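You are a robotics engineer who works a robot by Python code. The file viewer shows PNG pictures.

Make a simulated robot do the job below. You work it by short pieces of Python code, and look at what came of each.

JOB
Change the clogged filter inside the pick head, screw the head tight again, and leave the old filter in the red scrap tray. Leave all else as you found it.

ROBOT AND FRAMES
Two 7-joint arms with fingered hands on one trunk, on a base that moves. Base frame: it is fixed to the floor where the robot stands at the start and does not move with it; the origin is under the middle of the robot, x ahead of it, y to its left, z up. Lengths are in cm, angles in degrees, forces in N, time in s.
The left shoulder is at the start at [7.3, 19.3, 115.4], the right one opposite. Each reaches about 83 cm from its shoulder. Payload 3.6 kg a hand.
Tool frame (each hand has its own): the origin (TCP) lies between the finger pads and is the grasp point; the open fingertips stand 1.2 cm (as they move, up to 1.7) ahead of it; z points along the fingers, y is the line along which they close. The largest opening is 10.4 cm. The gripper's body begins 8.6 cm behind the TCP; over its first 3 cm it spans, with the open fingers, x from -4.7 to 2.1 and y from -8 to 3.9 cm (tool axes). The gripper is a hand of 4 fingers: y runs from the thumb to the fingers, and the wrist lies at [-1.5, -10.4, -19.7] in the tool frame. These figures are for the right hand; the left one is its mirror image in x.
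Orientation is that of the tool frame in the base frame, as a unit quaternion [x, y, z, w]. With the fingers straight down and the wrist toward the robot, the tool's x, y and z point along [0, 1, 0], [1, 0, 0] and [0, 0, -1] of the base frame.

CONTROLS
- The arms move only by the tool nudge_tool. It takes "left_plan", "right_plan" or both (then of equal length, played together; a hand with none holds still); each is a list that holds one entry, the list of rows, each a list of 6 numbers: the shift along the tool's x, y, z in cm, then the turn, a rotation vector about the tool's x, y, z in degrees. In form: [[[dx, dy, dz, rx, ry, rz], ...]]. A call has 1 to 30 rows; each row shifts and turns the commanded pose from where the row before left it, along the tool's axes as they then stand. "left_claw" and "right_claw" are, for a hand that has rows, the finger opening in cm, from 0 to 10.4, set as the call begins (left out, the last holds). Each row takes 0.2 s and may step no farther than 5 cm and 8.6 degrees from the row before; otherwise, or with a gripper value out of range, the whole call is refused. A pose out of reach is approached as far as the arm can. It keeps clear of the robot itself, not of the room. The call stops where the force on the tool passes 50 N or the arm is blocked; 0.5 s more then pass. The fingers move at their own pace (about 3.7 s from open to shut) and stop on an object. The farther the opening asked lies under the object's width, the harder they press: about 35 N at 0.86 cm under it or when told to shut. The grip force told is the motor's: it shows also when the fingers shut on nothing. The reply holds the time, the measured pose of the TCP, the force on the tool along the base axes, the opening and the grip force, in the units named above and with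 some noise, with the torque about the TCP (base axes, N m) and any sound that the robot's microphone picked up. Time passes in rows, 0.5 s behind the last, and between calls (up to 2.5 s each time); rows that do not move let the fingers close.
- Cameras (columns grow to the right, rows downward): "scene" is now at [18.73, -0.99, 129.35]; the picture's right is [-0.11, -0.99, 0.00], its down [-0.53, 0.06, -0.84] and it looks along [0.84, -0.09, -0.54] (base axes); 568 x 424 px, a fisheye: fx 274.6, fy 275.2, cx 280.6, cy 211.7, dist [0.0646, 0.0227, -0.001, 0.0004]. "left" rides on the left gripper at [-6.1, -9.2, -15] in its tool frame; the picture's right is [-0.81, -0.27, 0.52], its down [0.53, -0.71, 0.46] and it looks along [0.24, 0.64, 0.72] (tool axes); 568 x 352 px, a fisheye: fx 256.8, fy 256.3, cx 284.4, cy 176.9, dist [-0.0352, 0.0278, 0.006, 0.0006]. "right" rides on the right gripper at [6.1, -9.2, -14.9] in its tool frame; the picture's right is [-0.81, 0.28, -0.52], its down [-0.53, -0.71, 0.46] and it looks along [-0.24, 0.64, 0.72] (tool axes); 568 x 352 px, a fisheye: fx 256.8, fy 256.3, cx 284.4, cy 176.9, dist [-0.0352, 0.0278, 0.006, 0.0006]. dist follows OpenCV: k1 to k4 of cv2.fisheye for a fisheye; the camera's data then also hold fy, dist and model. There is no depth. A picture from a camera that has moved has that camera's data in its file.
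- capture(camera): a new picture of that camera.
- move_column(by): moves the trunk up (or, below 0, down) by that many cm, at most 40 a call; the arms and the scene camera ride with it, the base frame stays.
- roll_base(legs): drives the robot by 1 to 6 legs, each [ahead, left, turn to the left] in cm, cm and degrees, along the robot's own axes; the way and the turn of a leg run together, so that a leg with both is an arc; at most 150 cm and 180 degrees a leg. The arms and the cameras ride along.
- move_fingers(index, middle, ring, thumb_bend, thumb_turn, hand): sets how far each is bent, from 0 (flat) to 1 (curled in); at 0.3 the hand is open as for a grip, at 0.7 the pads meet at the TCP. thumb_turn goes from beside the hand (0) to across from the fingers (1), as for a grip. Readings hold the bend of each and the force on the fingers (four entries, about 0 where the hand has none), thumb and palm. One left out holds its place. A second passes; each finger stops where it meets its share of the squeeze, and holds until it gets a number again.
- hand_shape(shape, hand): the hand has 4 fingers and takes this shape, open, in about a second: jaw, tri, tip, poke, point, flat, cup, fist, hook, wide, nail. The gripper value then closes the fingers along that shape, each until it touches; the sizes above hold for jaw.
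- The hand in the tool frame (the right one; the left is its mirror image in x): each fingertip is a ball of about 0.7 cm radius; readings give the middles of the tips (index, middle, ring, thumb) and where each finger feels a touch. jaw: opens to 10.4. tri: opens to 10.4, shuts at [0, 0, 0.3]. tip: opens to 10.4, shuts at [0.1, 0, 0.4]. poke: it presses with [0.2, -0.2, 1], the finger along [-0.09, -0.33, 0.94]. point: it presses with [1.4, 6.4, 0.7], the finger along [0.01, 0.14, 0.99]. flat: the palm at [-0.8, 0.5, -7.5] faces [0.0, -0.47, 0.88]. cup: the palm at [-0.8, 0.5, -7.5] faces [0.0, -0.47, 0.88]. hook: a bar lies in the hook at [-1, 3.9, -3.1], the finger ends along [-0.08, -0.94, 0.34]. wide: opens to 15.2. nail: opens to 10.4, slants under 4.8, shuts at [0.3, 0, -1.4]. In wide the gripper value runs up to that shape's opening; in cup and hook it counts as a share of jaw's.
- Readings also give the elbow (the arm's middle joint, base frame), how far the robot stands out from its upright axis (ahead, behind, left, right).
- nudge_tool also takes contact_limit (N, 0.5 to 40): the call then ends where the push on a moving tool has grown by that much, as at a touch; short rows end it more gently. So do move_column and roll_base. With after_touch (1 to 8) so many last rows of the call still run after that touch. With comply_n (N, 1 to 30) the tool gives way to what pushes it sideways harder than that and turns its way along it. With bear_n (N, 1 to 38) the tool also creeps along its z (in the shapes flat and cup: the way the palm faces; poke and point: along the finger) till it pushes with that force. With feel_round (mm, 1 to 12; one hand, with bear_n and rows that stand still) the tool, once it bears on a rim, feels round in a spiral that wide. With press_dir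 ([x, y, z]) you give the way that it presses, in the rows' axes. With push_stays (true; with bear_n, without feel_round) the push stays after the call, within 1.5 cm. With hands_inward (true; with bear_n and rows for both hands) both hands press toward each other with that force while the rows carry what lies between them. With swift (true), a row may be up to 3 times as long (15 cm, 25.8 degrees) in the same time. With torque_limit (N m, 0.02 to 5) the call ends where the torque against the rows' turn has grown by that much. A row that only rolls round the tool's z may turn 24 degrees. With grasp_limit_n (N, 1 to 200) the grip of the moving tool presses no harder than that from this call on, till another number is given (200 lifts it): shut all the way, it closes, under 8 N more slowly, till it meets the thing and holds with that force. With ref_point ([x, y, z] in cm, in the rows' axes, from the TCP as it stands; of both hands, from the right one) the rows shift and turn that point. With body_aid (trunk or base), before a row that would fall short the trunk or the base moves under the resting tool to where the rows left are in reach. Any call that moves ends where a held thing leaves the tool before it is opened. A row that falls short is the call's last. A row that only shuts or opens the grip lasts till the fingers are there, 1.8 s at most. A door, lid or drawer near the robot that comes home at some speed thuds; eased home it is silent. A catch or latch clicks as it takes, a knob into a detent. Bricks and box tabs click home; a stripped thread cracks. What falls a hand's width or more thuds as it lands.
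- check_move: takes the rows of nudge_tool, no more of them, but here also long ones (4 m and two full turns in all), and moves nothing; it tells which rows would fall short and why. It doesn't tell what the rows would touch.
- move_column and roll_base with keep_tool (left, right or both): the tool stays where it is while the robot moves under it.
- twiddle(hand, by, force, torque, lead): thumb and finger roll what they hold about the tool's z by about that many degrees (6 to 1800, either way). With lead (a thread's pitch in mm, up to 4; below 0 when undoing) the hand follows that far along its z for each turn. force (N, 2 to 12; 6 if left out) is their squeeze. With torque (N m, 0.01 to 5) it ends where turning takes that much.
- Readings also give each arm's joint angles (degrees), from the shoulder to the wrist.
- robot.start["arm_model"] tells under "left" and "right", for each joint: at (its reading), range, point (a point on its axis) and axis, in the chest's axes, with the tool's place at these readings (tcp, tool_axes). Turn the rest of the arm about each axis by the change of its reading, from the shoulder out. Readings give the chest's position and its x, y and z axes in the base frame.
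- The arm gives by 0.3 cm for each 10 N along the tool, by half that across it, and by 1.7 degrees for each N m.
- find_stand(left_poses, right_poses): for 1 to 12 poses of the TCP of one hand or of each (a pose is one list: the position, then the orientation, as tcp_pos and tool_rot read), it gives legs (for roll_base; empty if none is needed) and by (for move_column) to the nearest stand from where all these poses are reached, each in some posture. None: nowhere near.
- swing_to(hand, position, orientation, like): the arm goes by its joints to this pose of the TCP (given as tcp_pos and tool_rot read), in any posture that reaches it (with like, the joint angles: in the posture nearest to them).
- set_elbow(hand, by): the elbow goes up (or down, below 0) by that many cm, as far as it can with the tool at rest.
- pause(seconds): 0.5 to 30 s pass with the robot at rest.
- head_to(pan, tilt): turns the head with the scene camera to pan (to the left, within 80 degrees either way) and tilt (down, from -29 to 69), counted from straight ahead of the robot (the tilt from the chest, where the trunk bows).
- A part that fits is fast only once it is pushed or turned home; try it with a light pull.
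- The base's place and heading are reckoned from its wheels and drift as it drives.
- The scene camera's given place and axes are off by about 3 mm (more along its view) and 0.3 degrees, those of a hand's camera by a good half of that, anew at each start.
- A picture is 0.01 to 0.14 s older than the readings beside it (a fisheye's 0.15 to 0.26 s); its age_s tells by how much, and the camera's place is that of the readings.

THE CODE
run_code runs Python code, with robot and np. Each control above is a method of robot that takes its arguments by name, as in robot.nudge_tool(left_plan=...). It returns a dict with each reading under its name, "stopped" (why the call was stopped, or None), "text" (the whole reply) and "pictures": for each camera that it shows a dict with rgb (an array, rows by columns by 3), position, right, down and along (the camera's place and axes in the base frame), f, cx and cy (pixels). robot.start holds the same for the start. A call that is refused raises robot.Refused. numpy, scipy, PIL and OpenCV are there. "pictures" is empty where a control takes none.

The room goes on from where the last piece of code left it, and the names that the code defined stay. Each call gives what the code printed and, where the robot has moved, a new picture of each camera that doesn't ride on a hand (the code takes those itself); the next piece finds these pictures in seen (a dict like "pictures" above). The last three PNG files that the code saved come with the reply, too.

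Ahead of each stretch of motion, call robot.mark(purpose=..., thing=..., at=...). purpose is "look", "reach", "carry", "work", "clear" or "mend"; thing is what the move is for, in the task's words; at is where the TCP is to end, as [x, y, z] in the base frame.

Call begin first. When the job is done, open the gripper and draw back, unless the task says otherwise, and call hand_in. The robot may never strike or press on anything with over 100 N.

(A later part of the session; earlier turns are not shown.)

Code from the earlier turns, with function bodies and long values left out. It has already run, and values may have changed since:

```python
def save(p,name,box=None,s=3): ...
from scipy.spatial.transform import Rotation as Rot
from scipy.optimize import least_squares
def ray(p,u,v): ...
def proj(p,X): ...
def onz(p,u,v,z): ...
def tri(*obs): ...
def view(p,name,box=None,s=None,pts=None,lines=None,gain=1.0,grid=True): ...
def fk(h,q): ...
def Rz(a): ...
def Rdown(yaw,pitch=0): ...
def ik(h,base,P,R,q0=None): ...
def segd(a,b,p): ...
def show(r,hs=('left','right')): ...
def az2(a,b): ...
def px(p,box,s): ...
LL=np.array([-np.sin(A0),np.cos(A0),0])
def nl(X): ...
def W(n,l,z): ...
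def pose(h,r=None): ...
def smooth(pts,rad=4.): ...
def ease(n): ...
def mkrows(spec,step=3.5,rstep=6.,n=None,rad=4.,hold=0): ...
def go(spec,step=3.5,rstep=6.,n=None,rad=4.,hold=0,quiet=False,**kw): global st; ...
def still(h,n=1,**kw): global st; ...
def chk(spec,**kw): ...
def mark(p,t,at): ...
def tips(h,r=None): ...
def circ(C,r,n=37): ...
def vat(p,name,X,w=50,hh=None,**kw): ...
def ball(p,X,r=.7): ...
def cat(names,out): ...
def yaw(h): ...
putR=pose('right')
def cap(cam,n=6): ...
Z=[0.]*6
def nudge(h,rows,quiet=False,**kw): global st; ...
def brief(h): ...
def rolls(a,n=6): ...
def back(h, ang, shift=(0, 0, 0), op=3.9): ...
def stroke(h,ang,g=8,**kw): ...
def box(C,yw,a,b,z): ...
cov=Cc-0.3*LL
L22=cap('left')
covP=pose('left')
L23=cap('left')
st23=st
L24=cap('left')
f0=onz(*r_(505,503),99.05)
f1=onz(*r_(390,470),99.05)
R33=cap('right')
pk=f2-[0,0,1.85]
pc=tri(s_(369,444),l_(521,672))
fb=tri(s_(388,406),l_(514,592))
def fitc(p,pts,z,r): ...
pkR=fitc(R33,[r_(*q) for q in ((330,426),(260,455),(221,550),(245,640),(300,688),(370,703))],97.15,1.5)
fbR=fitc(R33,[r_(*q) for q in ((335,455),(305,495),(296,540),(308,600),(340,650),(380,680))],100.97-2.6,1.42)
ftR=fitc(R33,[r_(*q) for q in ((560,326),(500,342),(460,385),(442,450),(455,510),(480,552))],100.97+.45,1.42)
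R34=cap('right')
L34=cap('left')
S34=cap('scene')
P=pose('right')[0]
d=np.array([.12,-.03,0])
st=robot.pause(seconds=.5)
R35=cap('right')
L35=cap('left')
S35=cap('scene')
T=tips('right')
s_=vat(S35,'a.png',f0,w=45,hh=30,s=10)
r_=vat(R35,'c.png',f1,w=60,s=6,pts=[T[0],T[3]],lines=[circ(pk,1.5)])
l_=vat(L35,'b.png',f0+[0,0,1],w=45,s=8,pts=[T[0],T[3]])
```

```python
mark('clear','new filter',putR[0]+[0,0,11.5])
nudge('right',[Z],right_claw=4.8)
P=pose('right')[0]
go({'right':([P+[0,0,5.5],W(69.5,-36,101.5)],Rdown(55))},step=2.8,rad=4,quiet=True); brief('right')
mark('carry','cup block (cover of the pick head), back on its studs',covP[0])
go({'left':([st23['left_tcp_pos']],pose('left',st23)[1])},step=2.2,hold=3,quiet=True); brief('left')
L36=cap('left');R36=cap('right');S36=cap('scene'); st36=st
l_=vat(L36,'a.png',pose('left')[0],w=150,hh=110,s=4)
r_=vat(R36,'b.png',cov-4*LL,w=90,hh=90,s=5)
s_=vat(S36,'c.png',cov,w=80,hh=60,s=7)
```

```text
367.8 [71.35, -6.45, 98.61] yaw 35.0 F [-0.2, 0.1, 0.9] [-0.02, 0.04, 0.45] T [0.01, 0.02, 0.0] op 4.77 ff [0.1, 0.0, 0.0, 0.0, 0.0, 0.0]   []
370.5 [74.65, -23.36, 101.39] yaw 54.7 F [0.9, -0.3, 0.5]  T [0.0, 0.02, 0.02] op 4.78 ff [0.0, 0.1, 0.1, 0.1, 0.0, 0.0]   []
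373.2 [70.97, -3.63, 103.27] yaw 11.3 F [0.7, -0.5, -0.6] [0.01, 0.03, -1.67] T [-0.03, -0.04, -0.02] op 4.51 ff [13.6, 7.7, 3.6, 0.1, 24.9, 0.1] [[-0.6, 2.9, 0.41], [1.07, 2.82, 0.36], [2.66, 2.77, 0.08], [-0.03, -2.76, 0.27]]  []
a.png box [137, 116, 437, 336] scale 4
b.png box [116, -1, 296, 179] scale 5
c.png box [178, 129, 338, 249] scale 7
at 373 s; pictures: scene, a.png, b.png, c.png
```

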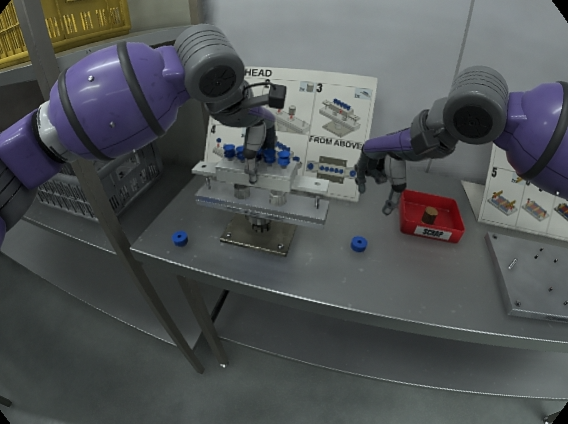

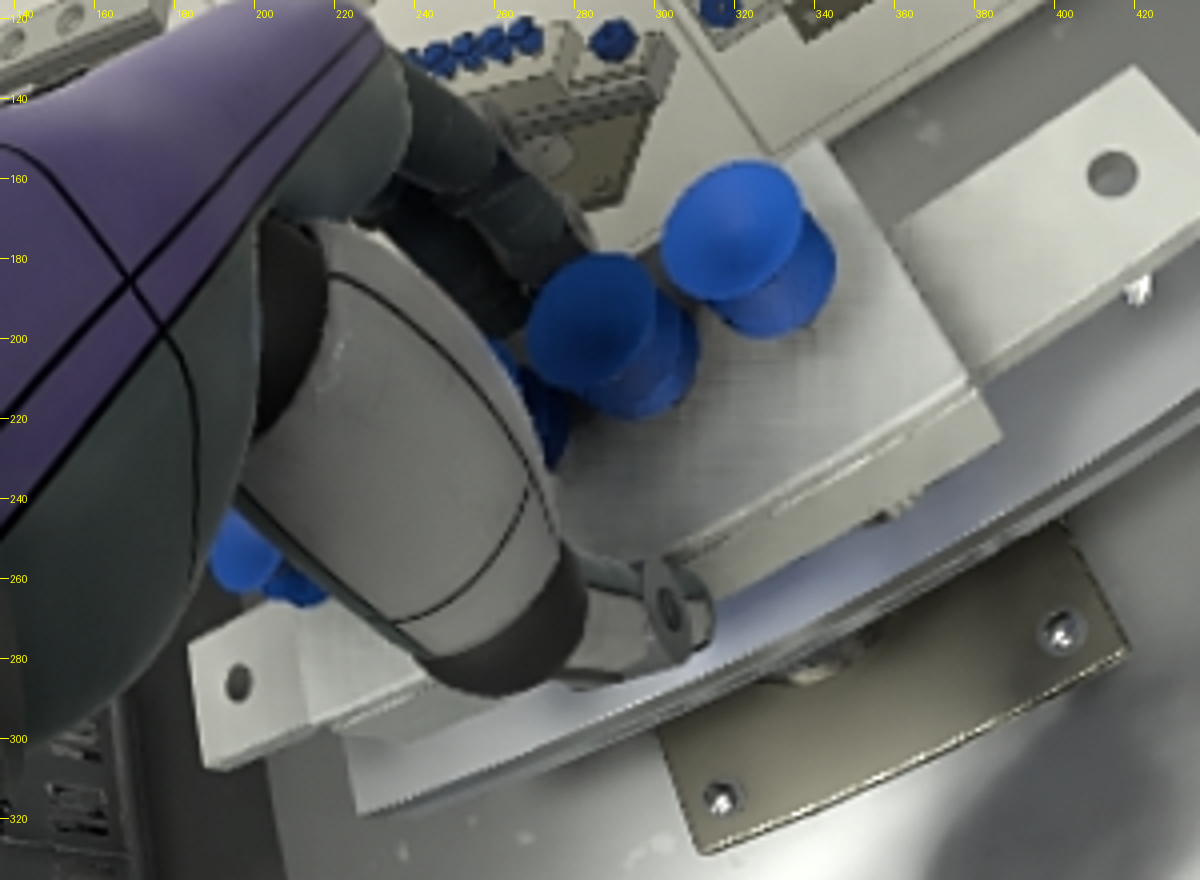

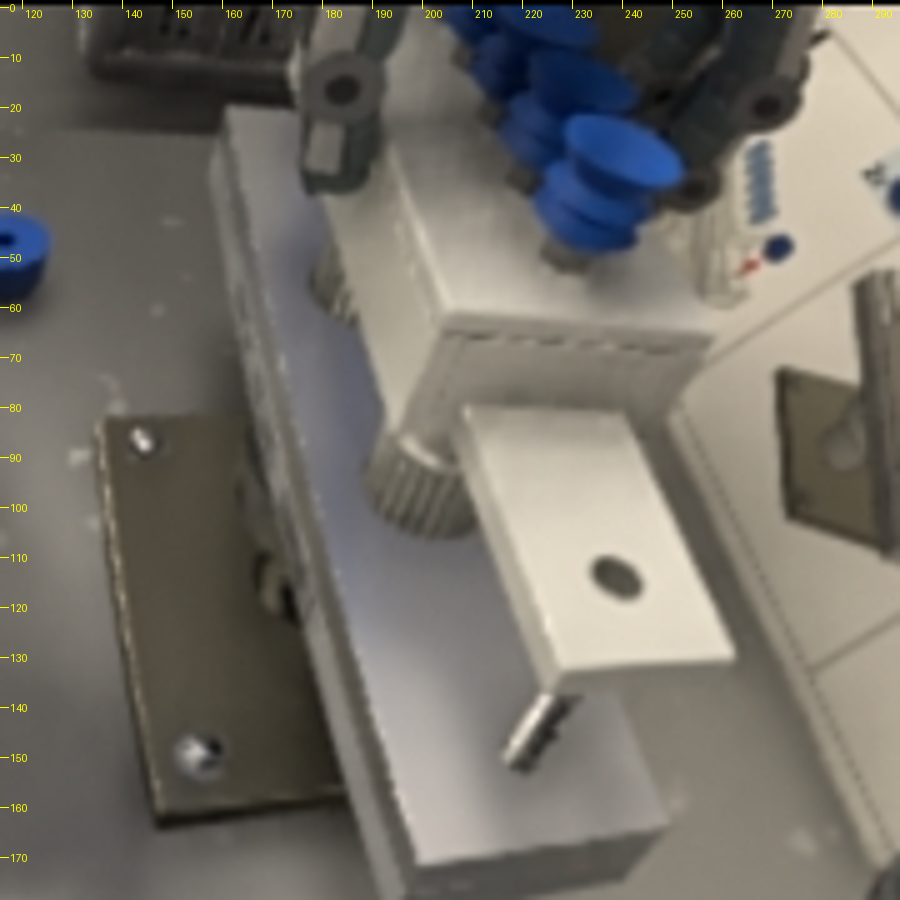

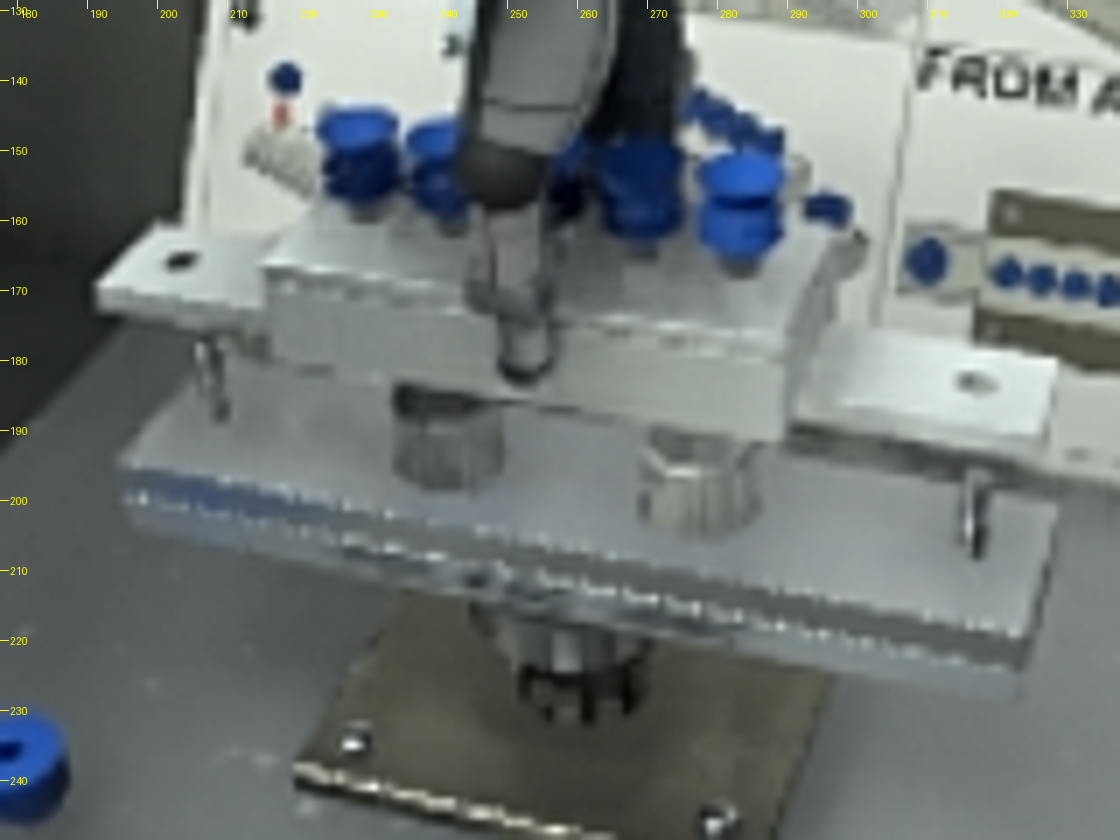

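```python
l22=px(L22,(135,116),4)
FIX={'sL':onz(*l22(654,800),89.4),'sR':onz(*l22(1045,609),89.4),'pL':onz(*l22(628,861),89.2),'pR':onz(*l22(1127,631),89.2),'bL':onz(*l22(236,803),97.15)}
sRb=onz(*l22(1120,172),97.8); sRt=onz(*l22(1108,110),99.45); sLb=onz(*l22(243,682),97.8); sLt=onz(*l22(196,667),99.45)
print(sRb,sRt,sLb,sLt,np.linalg.norm(sRb-sLb)); FIX['sRb']=np.r_[sRb[:2],97.15]
def refit(p,pairs,rotw=150.):
    def mk(x):
        q=dict(p); Rr=Rot.from_rotvec(x[3:]).as_matrix(); q['position']=p['position']+x[:3]
        for k in ('right','down','along'): q[k]=Rr@p[k]
        return q
    def f(x):
        q=mk(x); return np.r_[np.concatenate([proj(q,X)-np.array(o[1:]) for X,o in pairs]),x[:3]*1.5,x[3:]*rotw]
    s=least_squares(f,np.zeros(6)); print('refit',s.x[:3].round(2),np.degrees(s.x[3:]).round(2),'res',np.abs(s.fun[:-6]).max().round(2)); return mk(s.x)
Lc=refit(L36,[(FIX['sL'],l_(720,799)),(FIX['sR'],l_(1060,633)),(FIX['pL'],l_(699,853)),(FIX['pR'],l_(1130,651)),(FIX['bL'],l_(358,815)),(FIX['sRb'],l_(1138,290))])
studL=np.r_[sLb[:2],99.45]; studR=np.r_[sRb[:2],99.45]
Sc=refit(S36,[(studL,s_(207,345)),(studR,s_(973,473)),(studL-[0,0,2.3],s_(217,415)),(studR-[0,0,2.3],s_(972,550)),(FIX['sL'],s_(356,741)),(FIX['sR'],s_(717,820)),(FIX['bL'],s_(118,463)),(FIX['pL'],s_(292,768))],rotw=80)
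hR=tri((Lc,*l_(1112,173)[1:]),(Sc,*s_(976,382)[1:])); hL=tri((Lc,*l_(238,682)[1:]),(Sc,*s_(181,261)[1:]))
print('R',hR,hR[0]-studR,onz(Lc,*l_(1112,173)[1:],102.32)-studR)
print('L',hL,hL[0]-studL,onz(Lc,*l_(238,682)[1:],102.32)-studL)
print('right cam',onz(*r_(617,578),102.32)-onz(*r_(520,757),97.15))
```

```text
[ 72.82065641 -14.01798248  97.8       ] [ 73.00685804 -14.08061177  99.45      ] [68.54715899  7.27746652 97.8       ] [68.54344248  7.01102987 99.45      ] 21.72001216130497
refit [ 0.01 -0.01 -0.08] [ 0.06 -0.05 -0.06] res 0.57
refit [-0.19  0.19 -0.01] [ 0.23  0.24 -0.03] res 1.02
R (array([ 72.82, -13.88, 102.21]), [0.01, 0.01]) [-6.56405521e-04  1.37982476e-01  2.76000000e+00] [-0.05452248  0.13849981  2.87      ]
L (array([ 68.54,   7.49, 102.14]), [0.02, 0.02]) [-0.00715899  0.21253348  2.69      ] [-0.0754716 -0.0386402  2.87     ]
right cam [-0.18608516  0.15731488  5.17      ]
at 373 s; pictures: none, as the robot has not moved
```

```python
P=pose('left')[0]
go({'left':([P+[.04,-.14,-1.65]],None)},n=6,hold=3,contact_limit=3,quiet=True); brief('left')
L37=cap('left');R37=cap('right');S37=cap('scene'); st37=st
l_=vat(L37,'a.png',pose('left')[0],w=150,hh=110,s=4)
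r_=vat(R37,'b.png',studR,w=45,hh=45,s=9)
s_=vat(S37,'c.png',cov,w=70,hh=40,s=9)
```

```text
375.2 [70.92, -3.68, 101.77] yaw 11.3 F [0.6, 0.0, -1.0] [-0.09, 0.18, -1.7] T [-0.04, -0.02, 0.03] op 4.51 ff [13.7, 7.7, 3.5, 0.0, 25.1, 0.0] [[-0.6, 2.84, 0.37], [1.12, 2.84, 0.44], [2.76, 2.78, 0.01], [0.01, -2.7, 0.29]]  []
a.png box [135, 119, 435, 339] scale 4
b.png box [180, 89, 270, 179] scale 9
c.png box [188, 149, 328, 229] scale 9
at 375 s; pictures: scene, a.png, b.png, c.png
```

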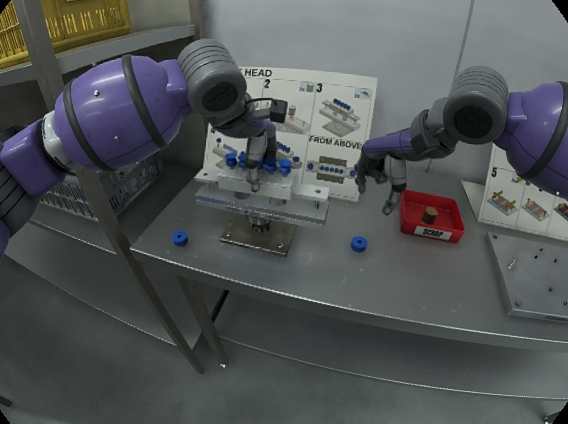

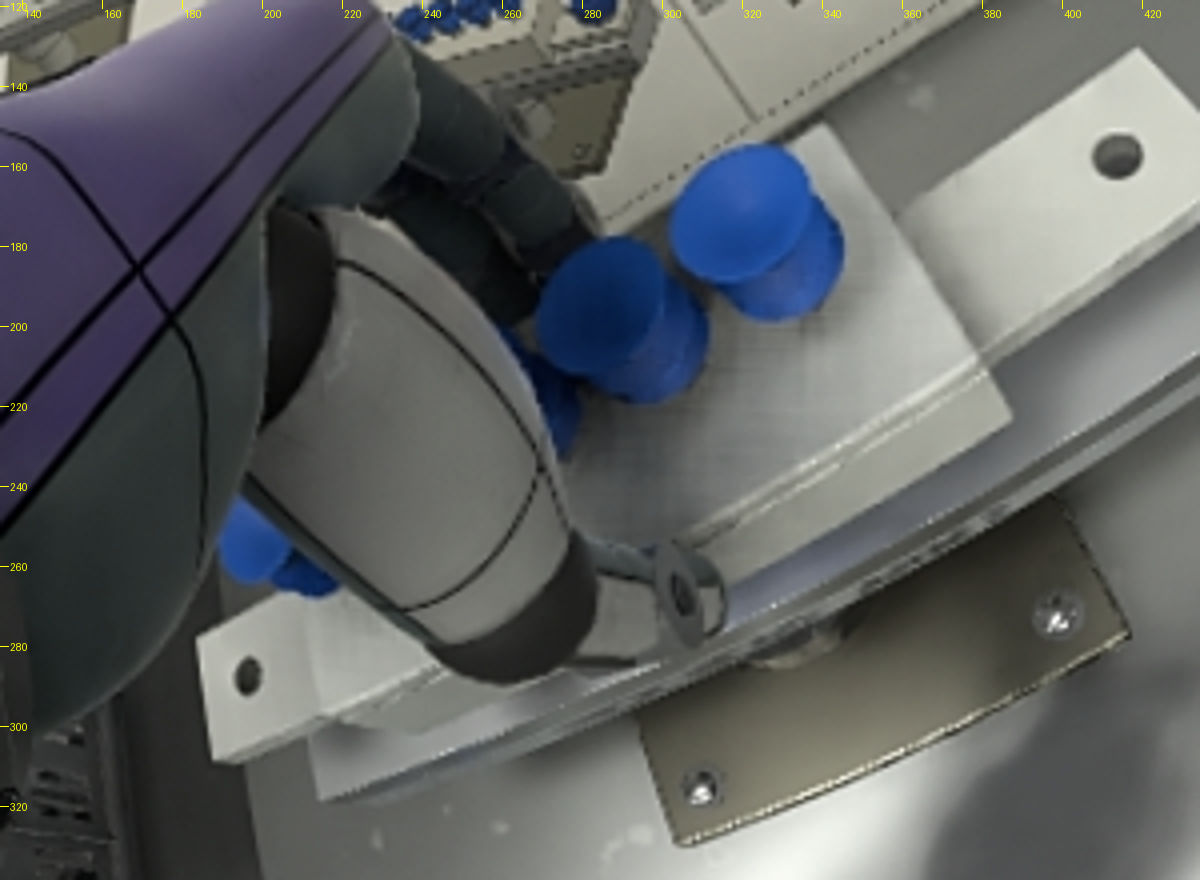

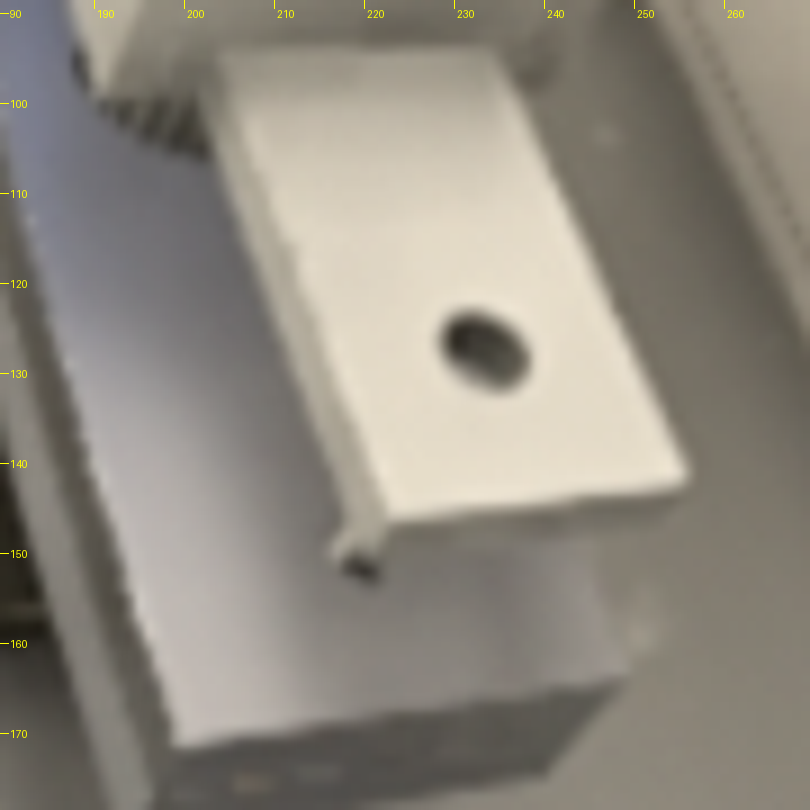

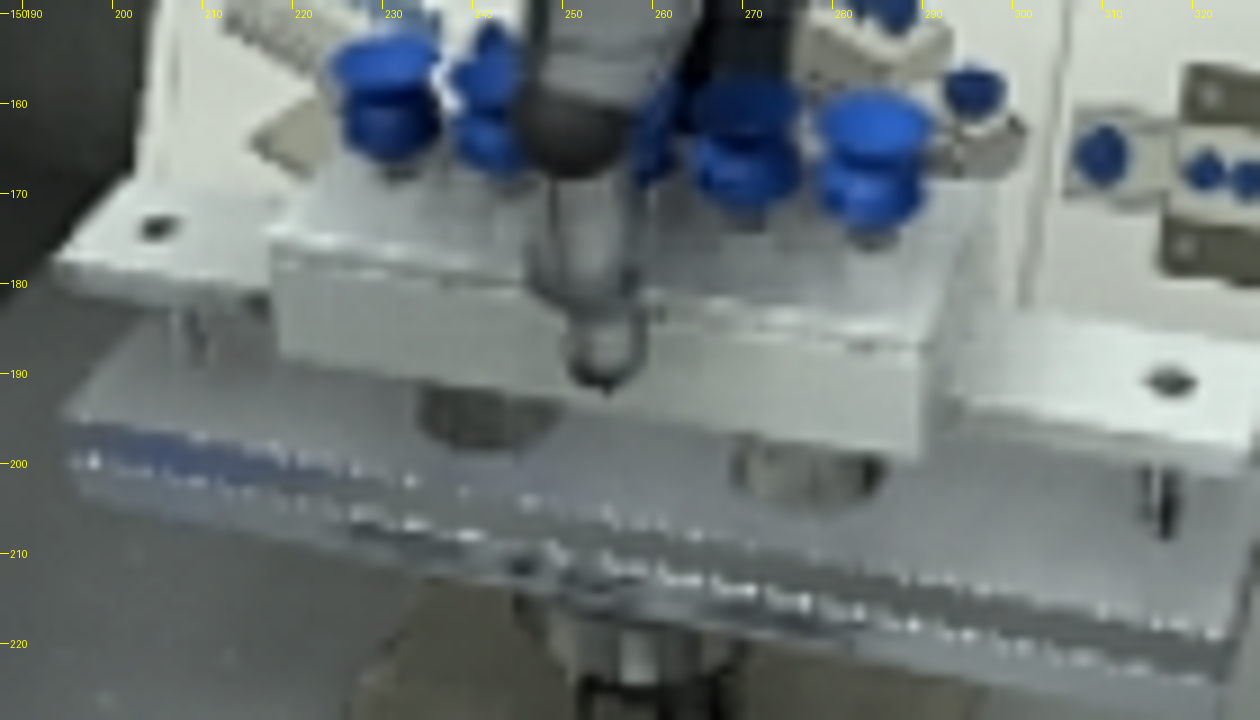

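```python
Lc=refit(L37,[(FIX['sL'],l_(703,787)),(FIX['sR'],l_(1057,615)),(FIX['pL'],l_(678,846)),(FIX['pR'],l_(1131,636)),(FIX['bL'],l_(320,800))])
Sc2=dict(Sc); 
hR=tri((Lc,*l_(1117,156)[1:]),(Sc,*s_(1169,381)[1:])); hL=tri((Lc,*l_(248,677)[1:]),(Sc,*s_(158,228)[1:]))
print('R',hR,hR[0]-studR,onz(Lc,*l_(1117,156)[1:],100.6)-studR)
print('L',hL,hL[0]-studL,onz(Lc,*l_(248,677)[1:],100.6)-studL)
print('right cam',onz(*r_(485,351),100.65)-onz(*r_(358,556),97.15), S37['position']-S36['position'])
```

```text
refit [-0.1  -0.02  0.06] [0.01 0.02 0.01] res 0.47
R (array([ 73.1 , -14.02, 100.48]), [0.04, 0.04]) [ 0.27934359 -0.00201752  1.03      ] [ 0.24581546 -0.01187266  1.15      ]
L (array([ 68.4 ,   7.33, 100.48]), [0.02, 0.02]) [-0.14715899  0.05253348  1.03      ] [-0.18233155 -0.04927425  1.15      ]
right cam [0.04586448 0.10493856 3.5       ] [0. 0. 0.]
at 375 s; pictures: none, as the robot has not moved
```

```python
def dark(p,u,v,w=9):
    g=p['rgb'].astype(float).mean(2); u0,v0=int(round(u)),int(round(v)); a=g[v0-w:v0+w+1,u0-w:u0+w+1]
    yy,xx=np.mgrid[-w:w+1,-w:w+1]; m=np.hypot(xx,yy)<=w
    hi=np.percentile(a[m],80); lo=np.percentile(a[m],12); wt=np.clip((hi-a)/(hi-lo)*2-.5,0,1)*m
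    return (p,u0+(wt*xx).sum()/wt.sum(),v0+(wt*yy).sum()/wt.sum())
for p in (L23,L24,L35,L36,L37): print(np.round(dark(p,414,158,10)[1:],2),np.round(dark(p,196.5,287,7)[1:],2))
for i in range(2):
    st=robot.pause(seconds=.5); L38=cap('left',3); S38=cap('scene',3); R38=cap('right',3)
    print(np.round(dark(L38,414,158,10)[1:],2),np.round(dark(L38,196.5,287,7)[1:],2),np.round(dark(R38,233.4,127.5,9)[1:],2),np.round(dark(R37,233.4,127.5,9)[1:],2))
```

```text
[413.94 157.58] [197.05 287.05]
[414.17 157.93] [197.03 287.07]
[414.42 157.81] [197.42 287.6 ]
[414.64 159.09] [196.31 286.43]
[413.97 157.76] [196.65 287.7 ]
[413.97 157.77] [196.65 287.71] [233.42 127.52] [233.36 127.45]
[413.99 157.76] [196.63 287.7 ] [233.41 127.48] [233.36 127.45]
at 376 s; pictures: scene
```

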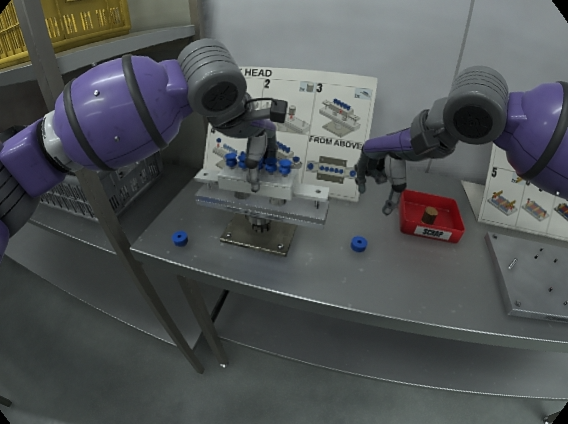

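```python
nudge('left',[[-.02,-.03,.03,0,0,.8],[0,0,.08,0,0,0]]+[[0,0,.12,0,0,0]]*7+[[0,0,.22,0,0,0]]*7+[[0,0,.15,0,0,0]]*6,contact_limit=4)
st=robot.pause(seconds=.5); brief('left')
L39=cap('left');R39=cap('right');S39=cap('scene'); st39=st
l_=vat(L39,'a.png',pose('left')[0],w=150,hh=110,s=4)
r_=vat(R39,'b.png',studR+3*LL,w=70,hh=70,s=6)
s_=vat(S39,'c.png',cov,w=75,hh=40,s=8)
```

```text
379.5 [70.9, -3.69, 100.33] yaw 10.6 F [-1.0, 0.1, 0.2]  T [-0.1, -0.04, -0.03] op 4.48 ff [13.7, 7.6, 3.5, 0.0, 25.2, 0.0] [[-0.59, 2.73, 0.33], [1.12, 2.77, 0.38], [2.64, 2.81, 0.08], [0.1, -2.8, 0.27]] stopped in row 14 (left hand): the force on the tool changed by as much as was asked; the commanded pose now lies on the row's line, as far along as the tool got []
380.0 [70.91, -3.69, 100.33] yaw 10.6 F [-1.0, 2.9, -0.7] [-0.59, 2.29, -0.33] T [-0.17, -0.02, -0.04] op 4.48 ff [13.6, 7.5, 3.4, 0.0, 25.0, 0.1] [[-0.64, 2.87, 0.39], [1.05, 2.77, 0.45], [2.75, 2.89, 0.11], [0.15, -2.78, 0.3]]  []
a.png box [135, 117, 435, 337] scale 4
b.png box [146, 39, 286, 179] scale 6
c.png box [183, 149, 333, 229] scale 8
at 380 s; pictures: scene, a.png, b.png, c.png
```

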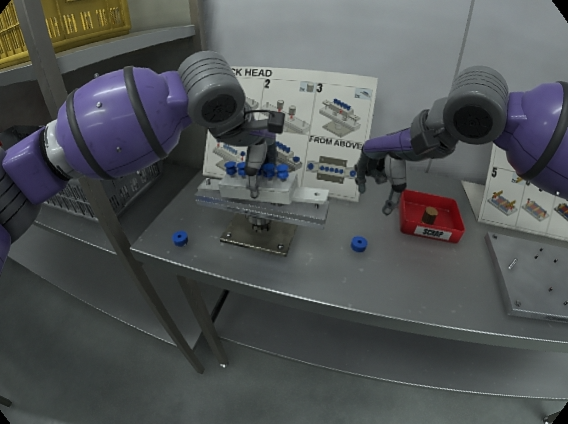

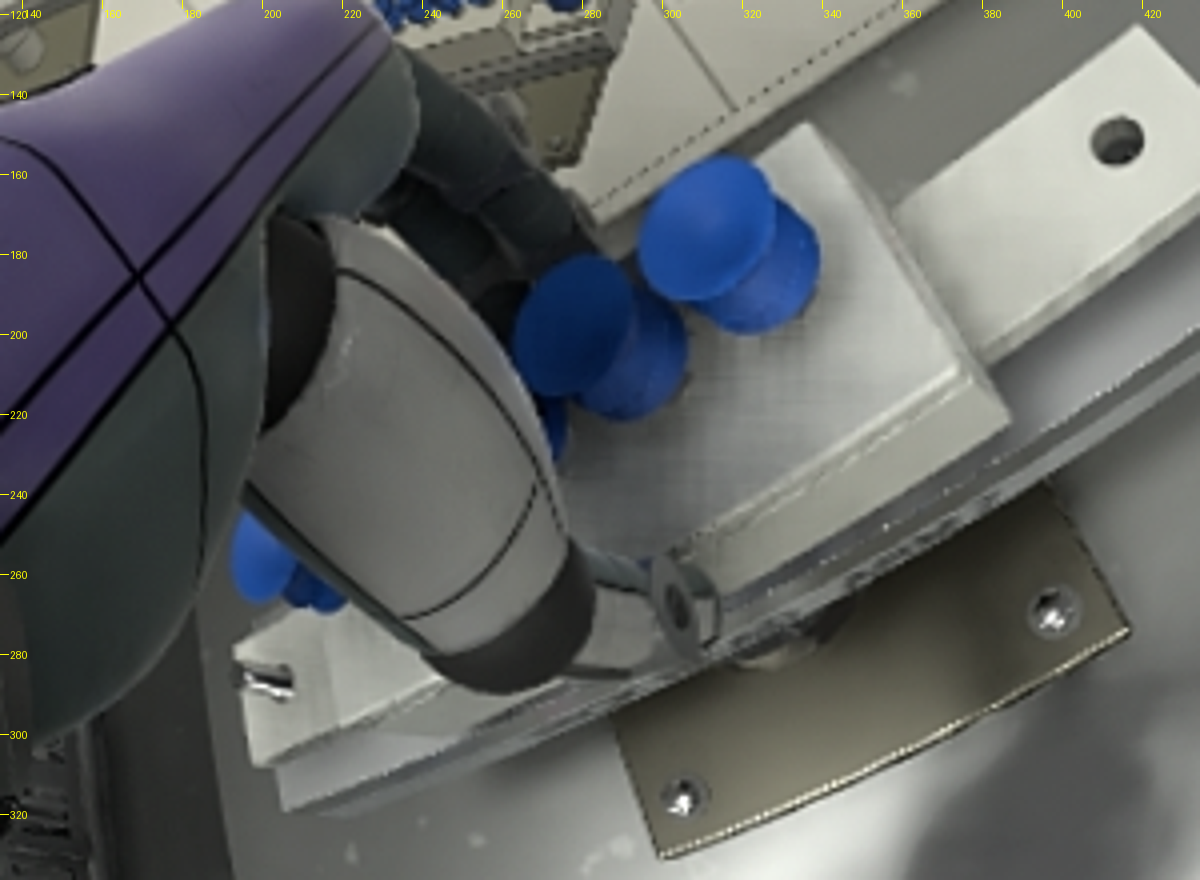

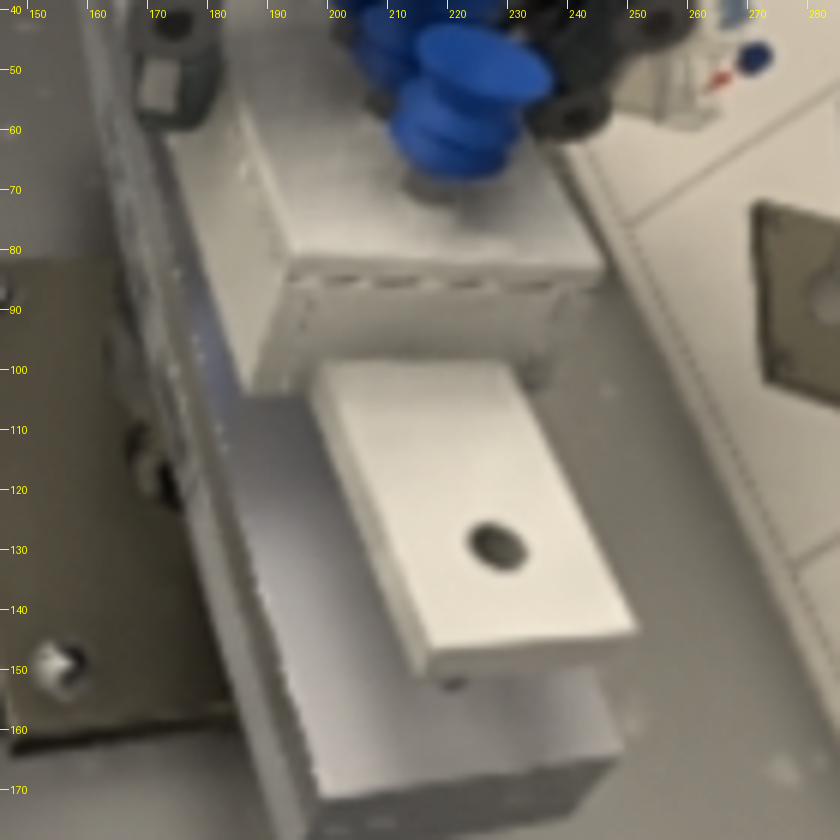

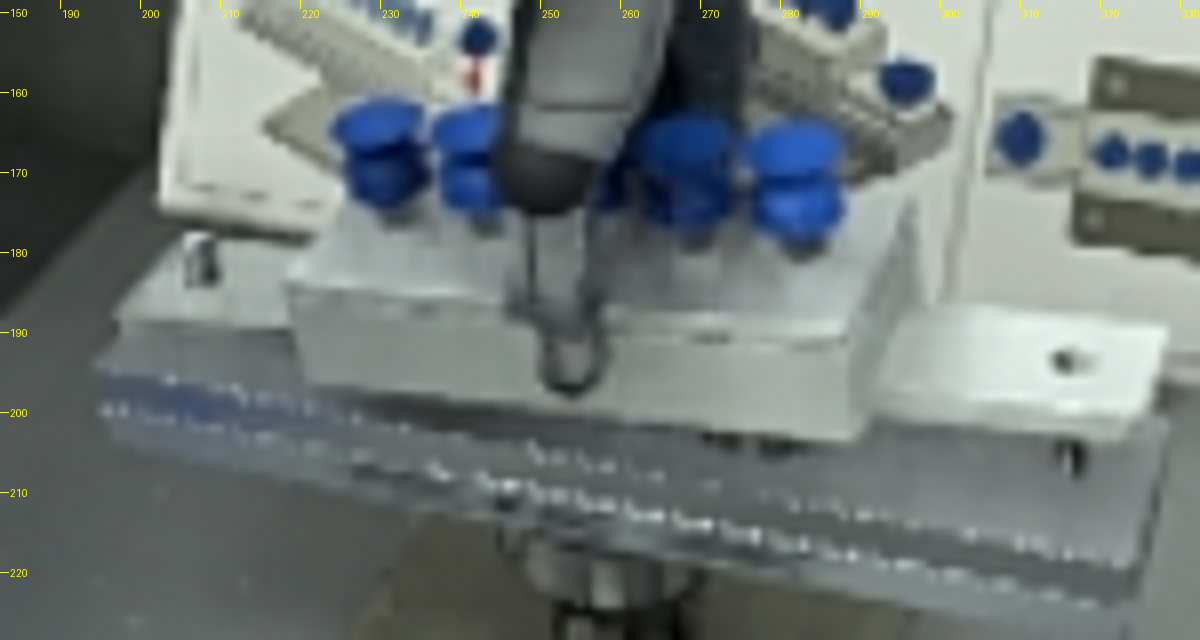

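```python
Lc=refit(L39,[(FIX['sL'],l_(684,797)),(FIX['sR'],l_(1053,612)),(FIX['pL'],l_(659,858)),(FIX['pR'],l_(1131,632)),(FIX['bL'],l_(282,810))])
r36=px(R36,(116,-1),5)
Rc=refit(R39,[(studR-[0,0,2.3],(R39,219.3,150.3)),(FIX['sL'],r36(143,442)),(FIX['sR'],r36(198,755)),(FIX['pL'],r36(95,418)),(FIX['pR'],r36(156,824)),(FIX['bL'],r36(226,107))],rotw=80)
oL=(Lc,*l_(1117,141)[1:]);oS=(Sc,*s_(1073,360)[1:]);oR=(Rc,*r_(497,547)[1:])
for o in ((oL,oS),(oL,oR),(oS,oR),(oL,oS,oR)):
    h=tri(*o); print(h,(h[0]-studR).round(2))
for o in (oL,oS,oR): print((onz(*o,100.1)-studR).round(2))
hL=tri((Lc,*l_(281,680)[1:]),(Sc,*s_(205,277)[1:])); print(hL,hL[0]-studL)
print('prev',tri((Rc,233.4,127.5),(Sc,*px(S37,(188,149),9)(1169,381)[1:]))[0]-studR)
vat(L39,'a.png',studR+[0,0,.6],w=20,s=20)
```

```text
refit [-0.04 -0.01  0.14] [0.01 0.02 0.02] res 0.42
refit [-0.38  0.01  0.19] [-0.24 -0.3  -0.01] res 1.21
(array([ 72.71, -14.04, 100.16]), [0.02, 0.02]) [-0.11 -0.02  0.71]
(array([ 72.56, -14.01, 100.36]), [0.03, 0.03]) [-0.26  0.01  0.91]
(array([ 72.51, -14.07, 100.34]), [0.05, 0.05]) [-0.31 -0.05  0.89]
(array([ 72.58, -14.03, 100.3 ]), [0.05, 0.07, 0.05]) [-0.24 -0.01  0.85]
[-0.05 -0.04  0.65]
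[-0.05  0.01  0.65]
[-0.15  0.2   0.65]
(array([68.9 ,  7.47, 97.92]), [0.01, 0.01]) [ 0.35284101  0.19253348 -1.53      ]
prev [ 0.03934359 -0.02201752  1.23      ]
a.png box [393, 131, 433, 171] scale 20
at 380 s; pictures: a.png
```

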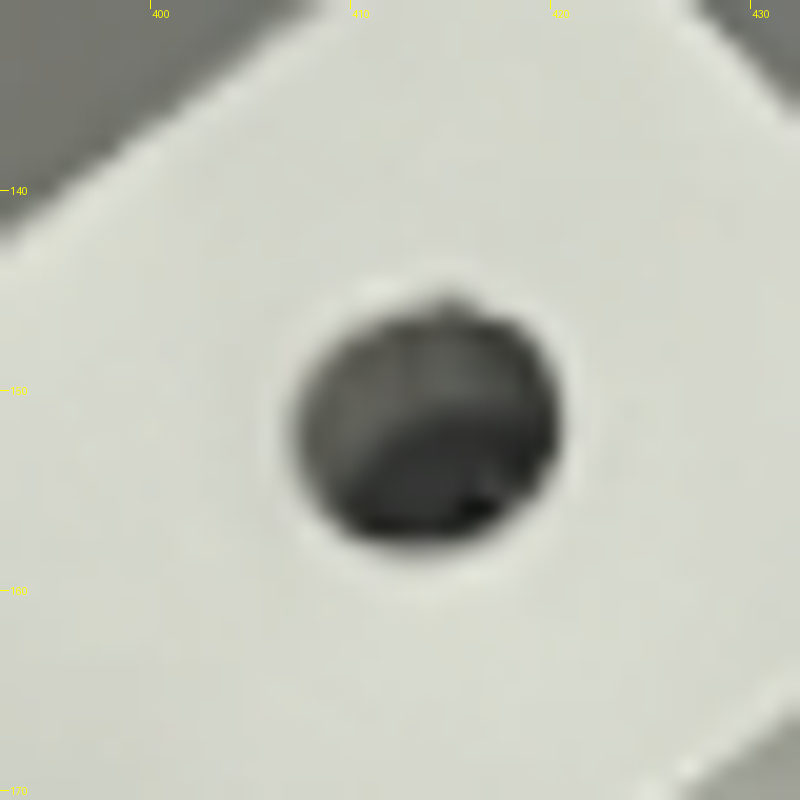

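```python
P,R=pose('left'); ref=R.T@(np.r_[studL[:2]+[.05,0],97.9]-P); print(ref)
mark('mend','cup block, right ear onto its stud',P+[.15,0,-.15])
nudge('left',[[0,0,0,0,0,-.25],[0,0,0,0,0,-.25],[0,0,0,0,.1,-.25],[0,0,0,0,.35,0],[0,0,0,0,.35,0],Z,Z,Z],ref_point=[float(x) for x in ref],contact_limit=5)
def covlook():
    global Lq,Rq,Sq,l_,r_,s_
    Lq=cap('left');Rq=cap('right');Sq=cap('scene')
    l_=vat(Lq,'a.png',pose('left')[0],w=150,hh=110,s=4)
    r_=vat(Rq,'b.png',studR+3*LL,w=70,hh=70,s=6)
    s_=vat(Sq,'c.png',cov,w=75,hh=40,s=8)
covlook()
```

```text
[11.22328178 -0.27415478  2.34568556]
381.7 [70.99, -3.77, 100.23] yaw 11.1 F [1.0, 1.7, -1.4] [0.71, 0.39, -1.92] T [0.02, 0.0, -0.13] op 4.48 ff [13.8, 7.3, 4.0, 0.0, 24.0, 0.0] [[-0.64, 2.81, 0.37], [1.04, 2.82, 0.36], [2.65, 2.81, -0.03], [0.05, -2.79, 0.31]]  []
a.png box [136, 119, 436, 339] scale 4
b.png box [146, 39, 286, 179] scale 6
c.png box [183, 149, 333, 229] scale 8
at 382 s; pictures: scene, a.png, b.png, c.png
```

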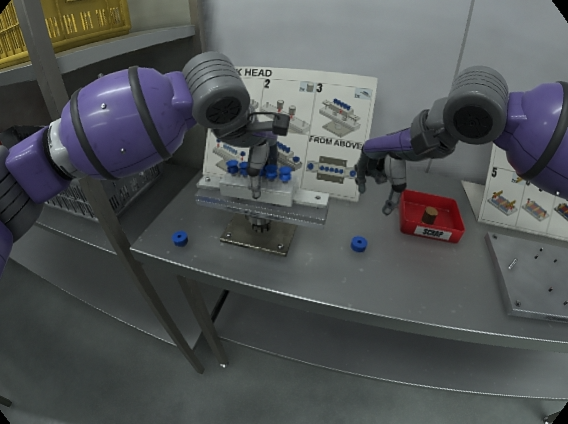

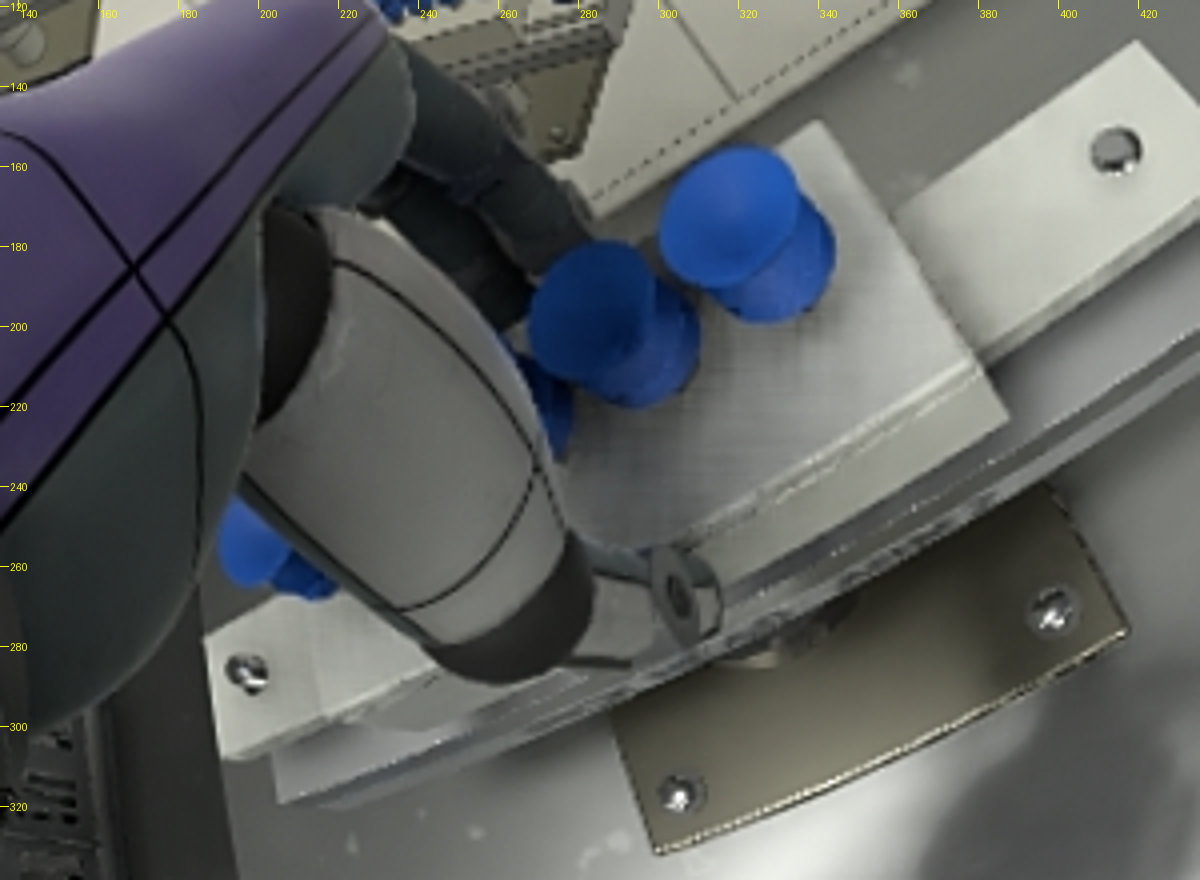

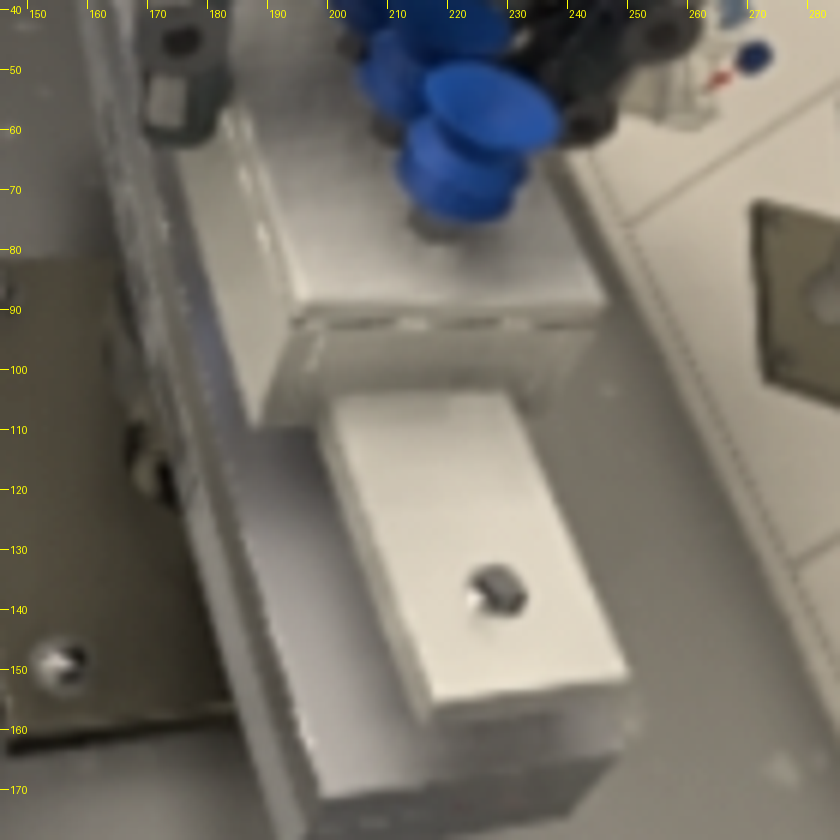

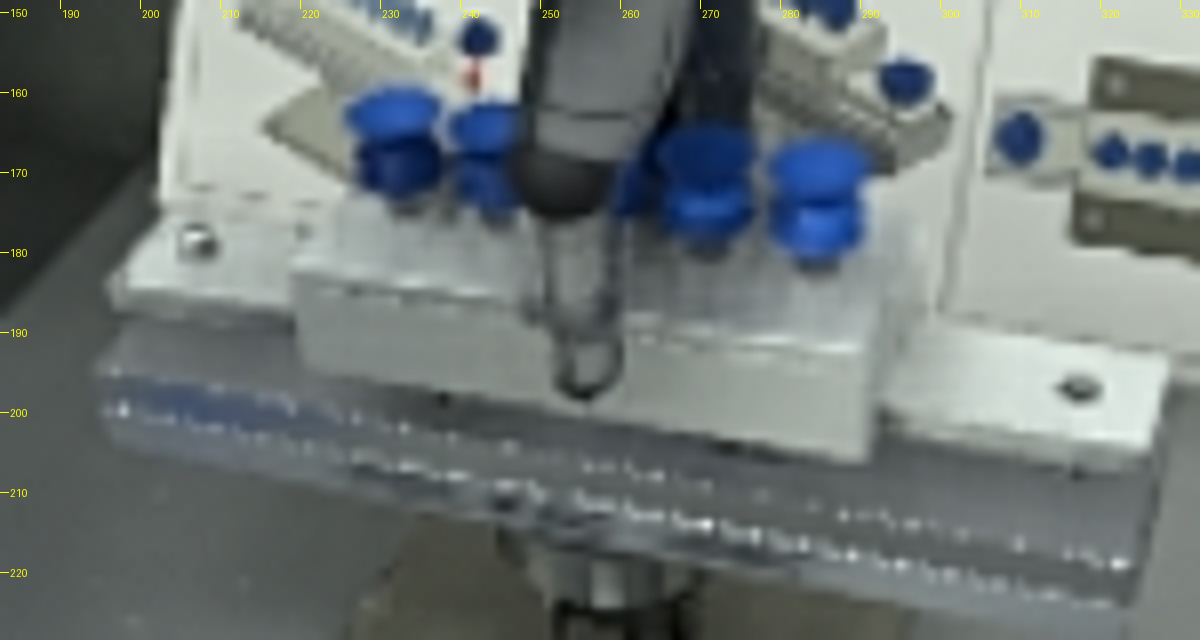

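```python
P,R=pose('left')
mark('carry','cup block (cover of the pick head), back on its studs',covP[0])
go({'left':([P+[0,0,-1.95]],Rz(-.2)@R)},n=12,contact_limit=7,quiet=True); brief('left')
st=robot.pause(seconds=.5); brief('left'); covlook()
```

```text
384.7 [71.12, -3.69, 98.82] yaw 11.3 F [-0.2, -0.3, 0.6]  T [0.01, 0.06, -0.06] op 4.52 ff [13.6, 7.5, 3.9, 0.0, 25.0, 0.1] [[-0.59, 2.8, 0.38], [1.08, 2.81, 0.35], [2.71, 2.85, 0.02], [0.02, -2.79, 0.31]] stopped in row 12 (left hand): the force on the tool changed by as much as was asked; the commanded pose now lies on the row's line, as far along as the tool got []
385.2 [71.12, -3.7, 98.82] yaw 11.3 F [-0.1, 0.0, 0.2] [-0.26, -0.09, 0.38] T [0.03, 0.04, -0.02] op 4.5 ff [13.4, 7.6, 3.8, 0.0, 25.0, 0.0] [[-0.57, 2.79, 0.41], [1.04, 2.77, 0.41], [2.75, 2.74, -0.05], [-0.04, -2.79, 0.27]]  []
a.png box [133, 117, 433, 337] scale 4
b.png box [146, 39, 286, 179] scale 6
c.png box [183, 149, 333, 229] scale 8
at 385 s; pictures: scene, a.png, b.png, c.png
```

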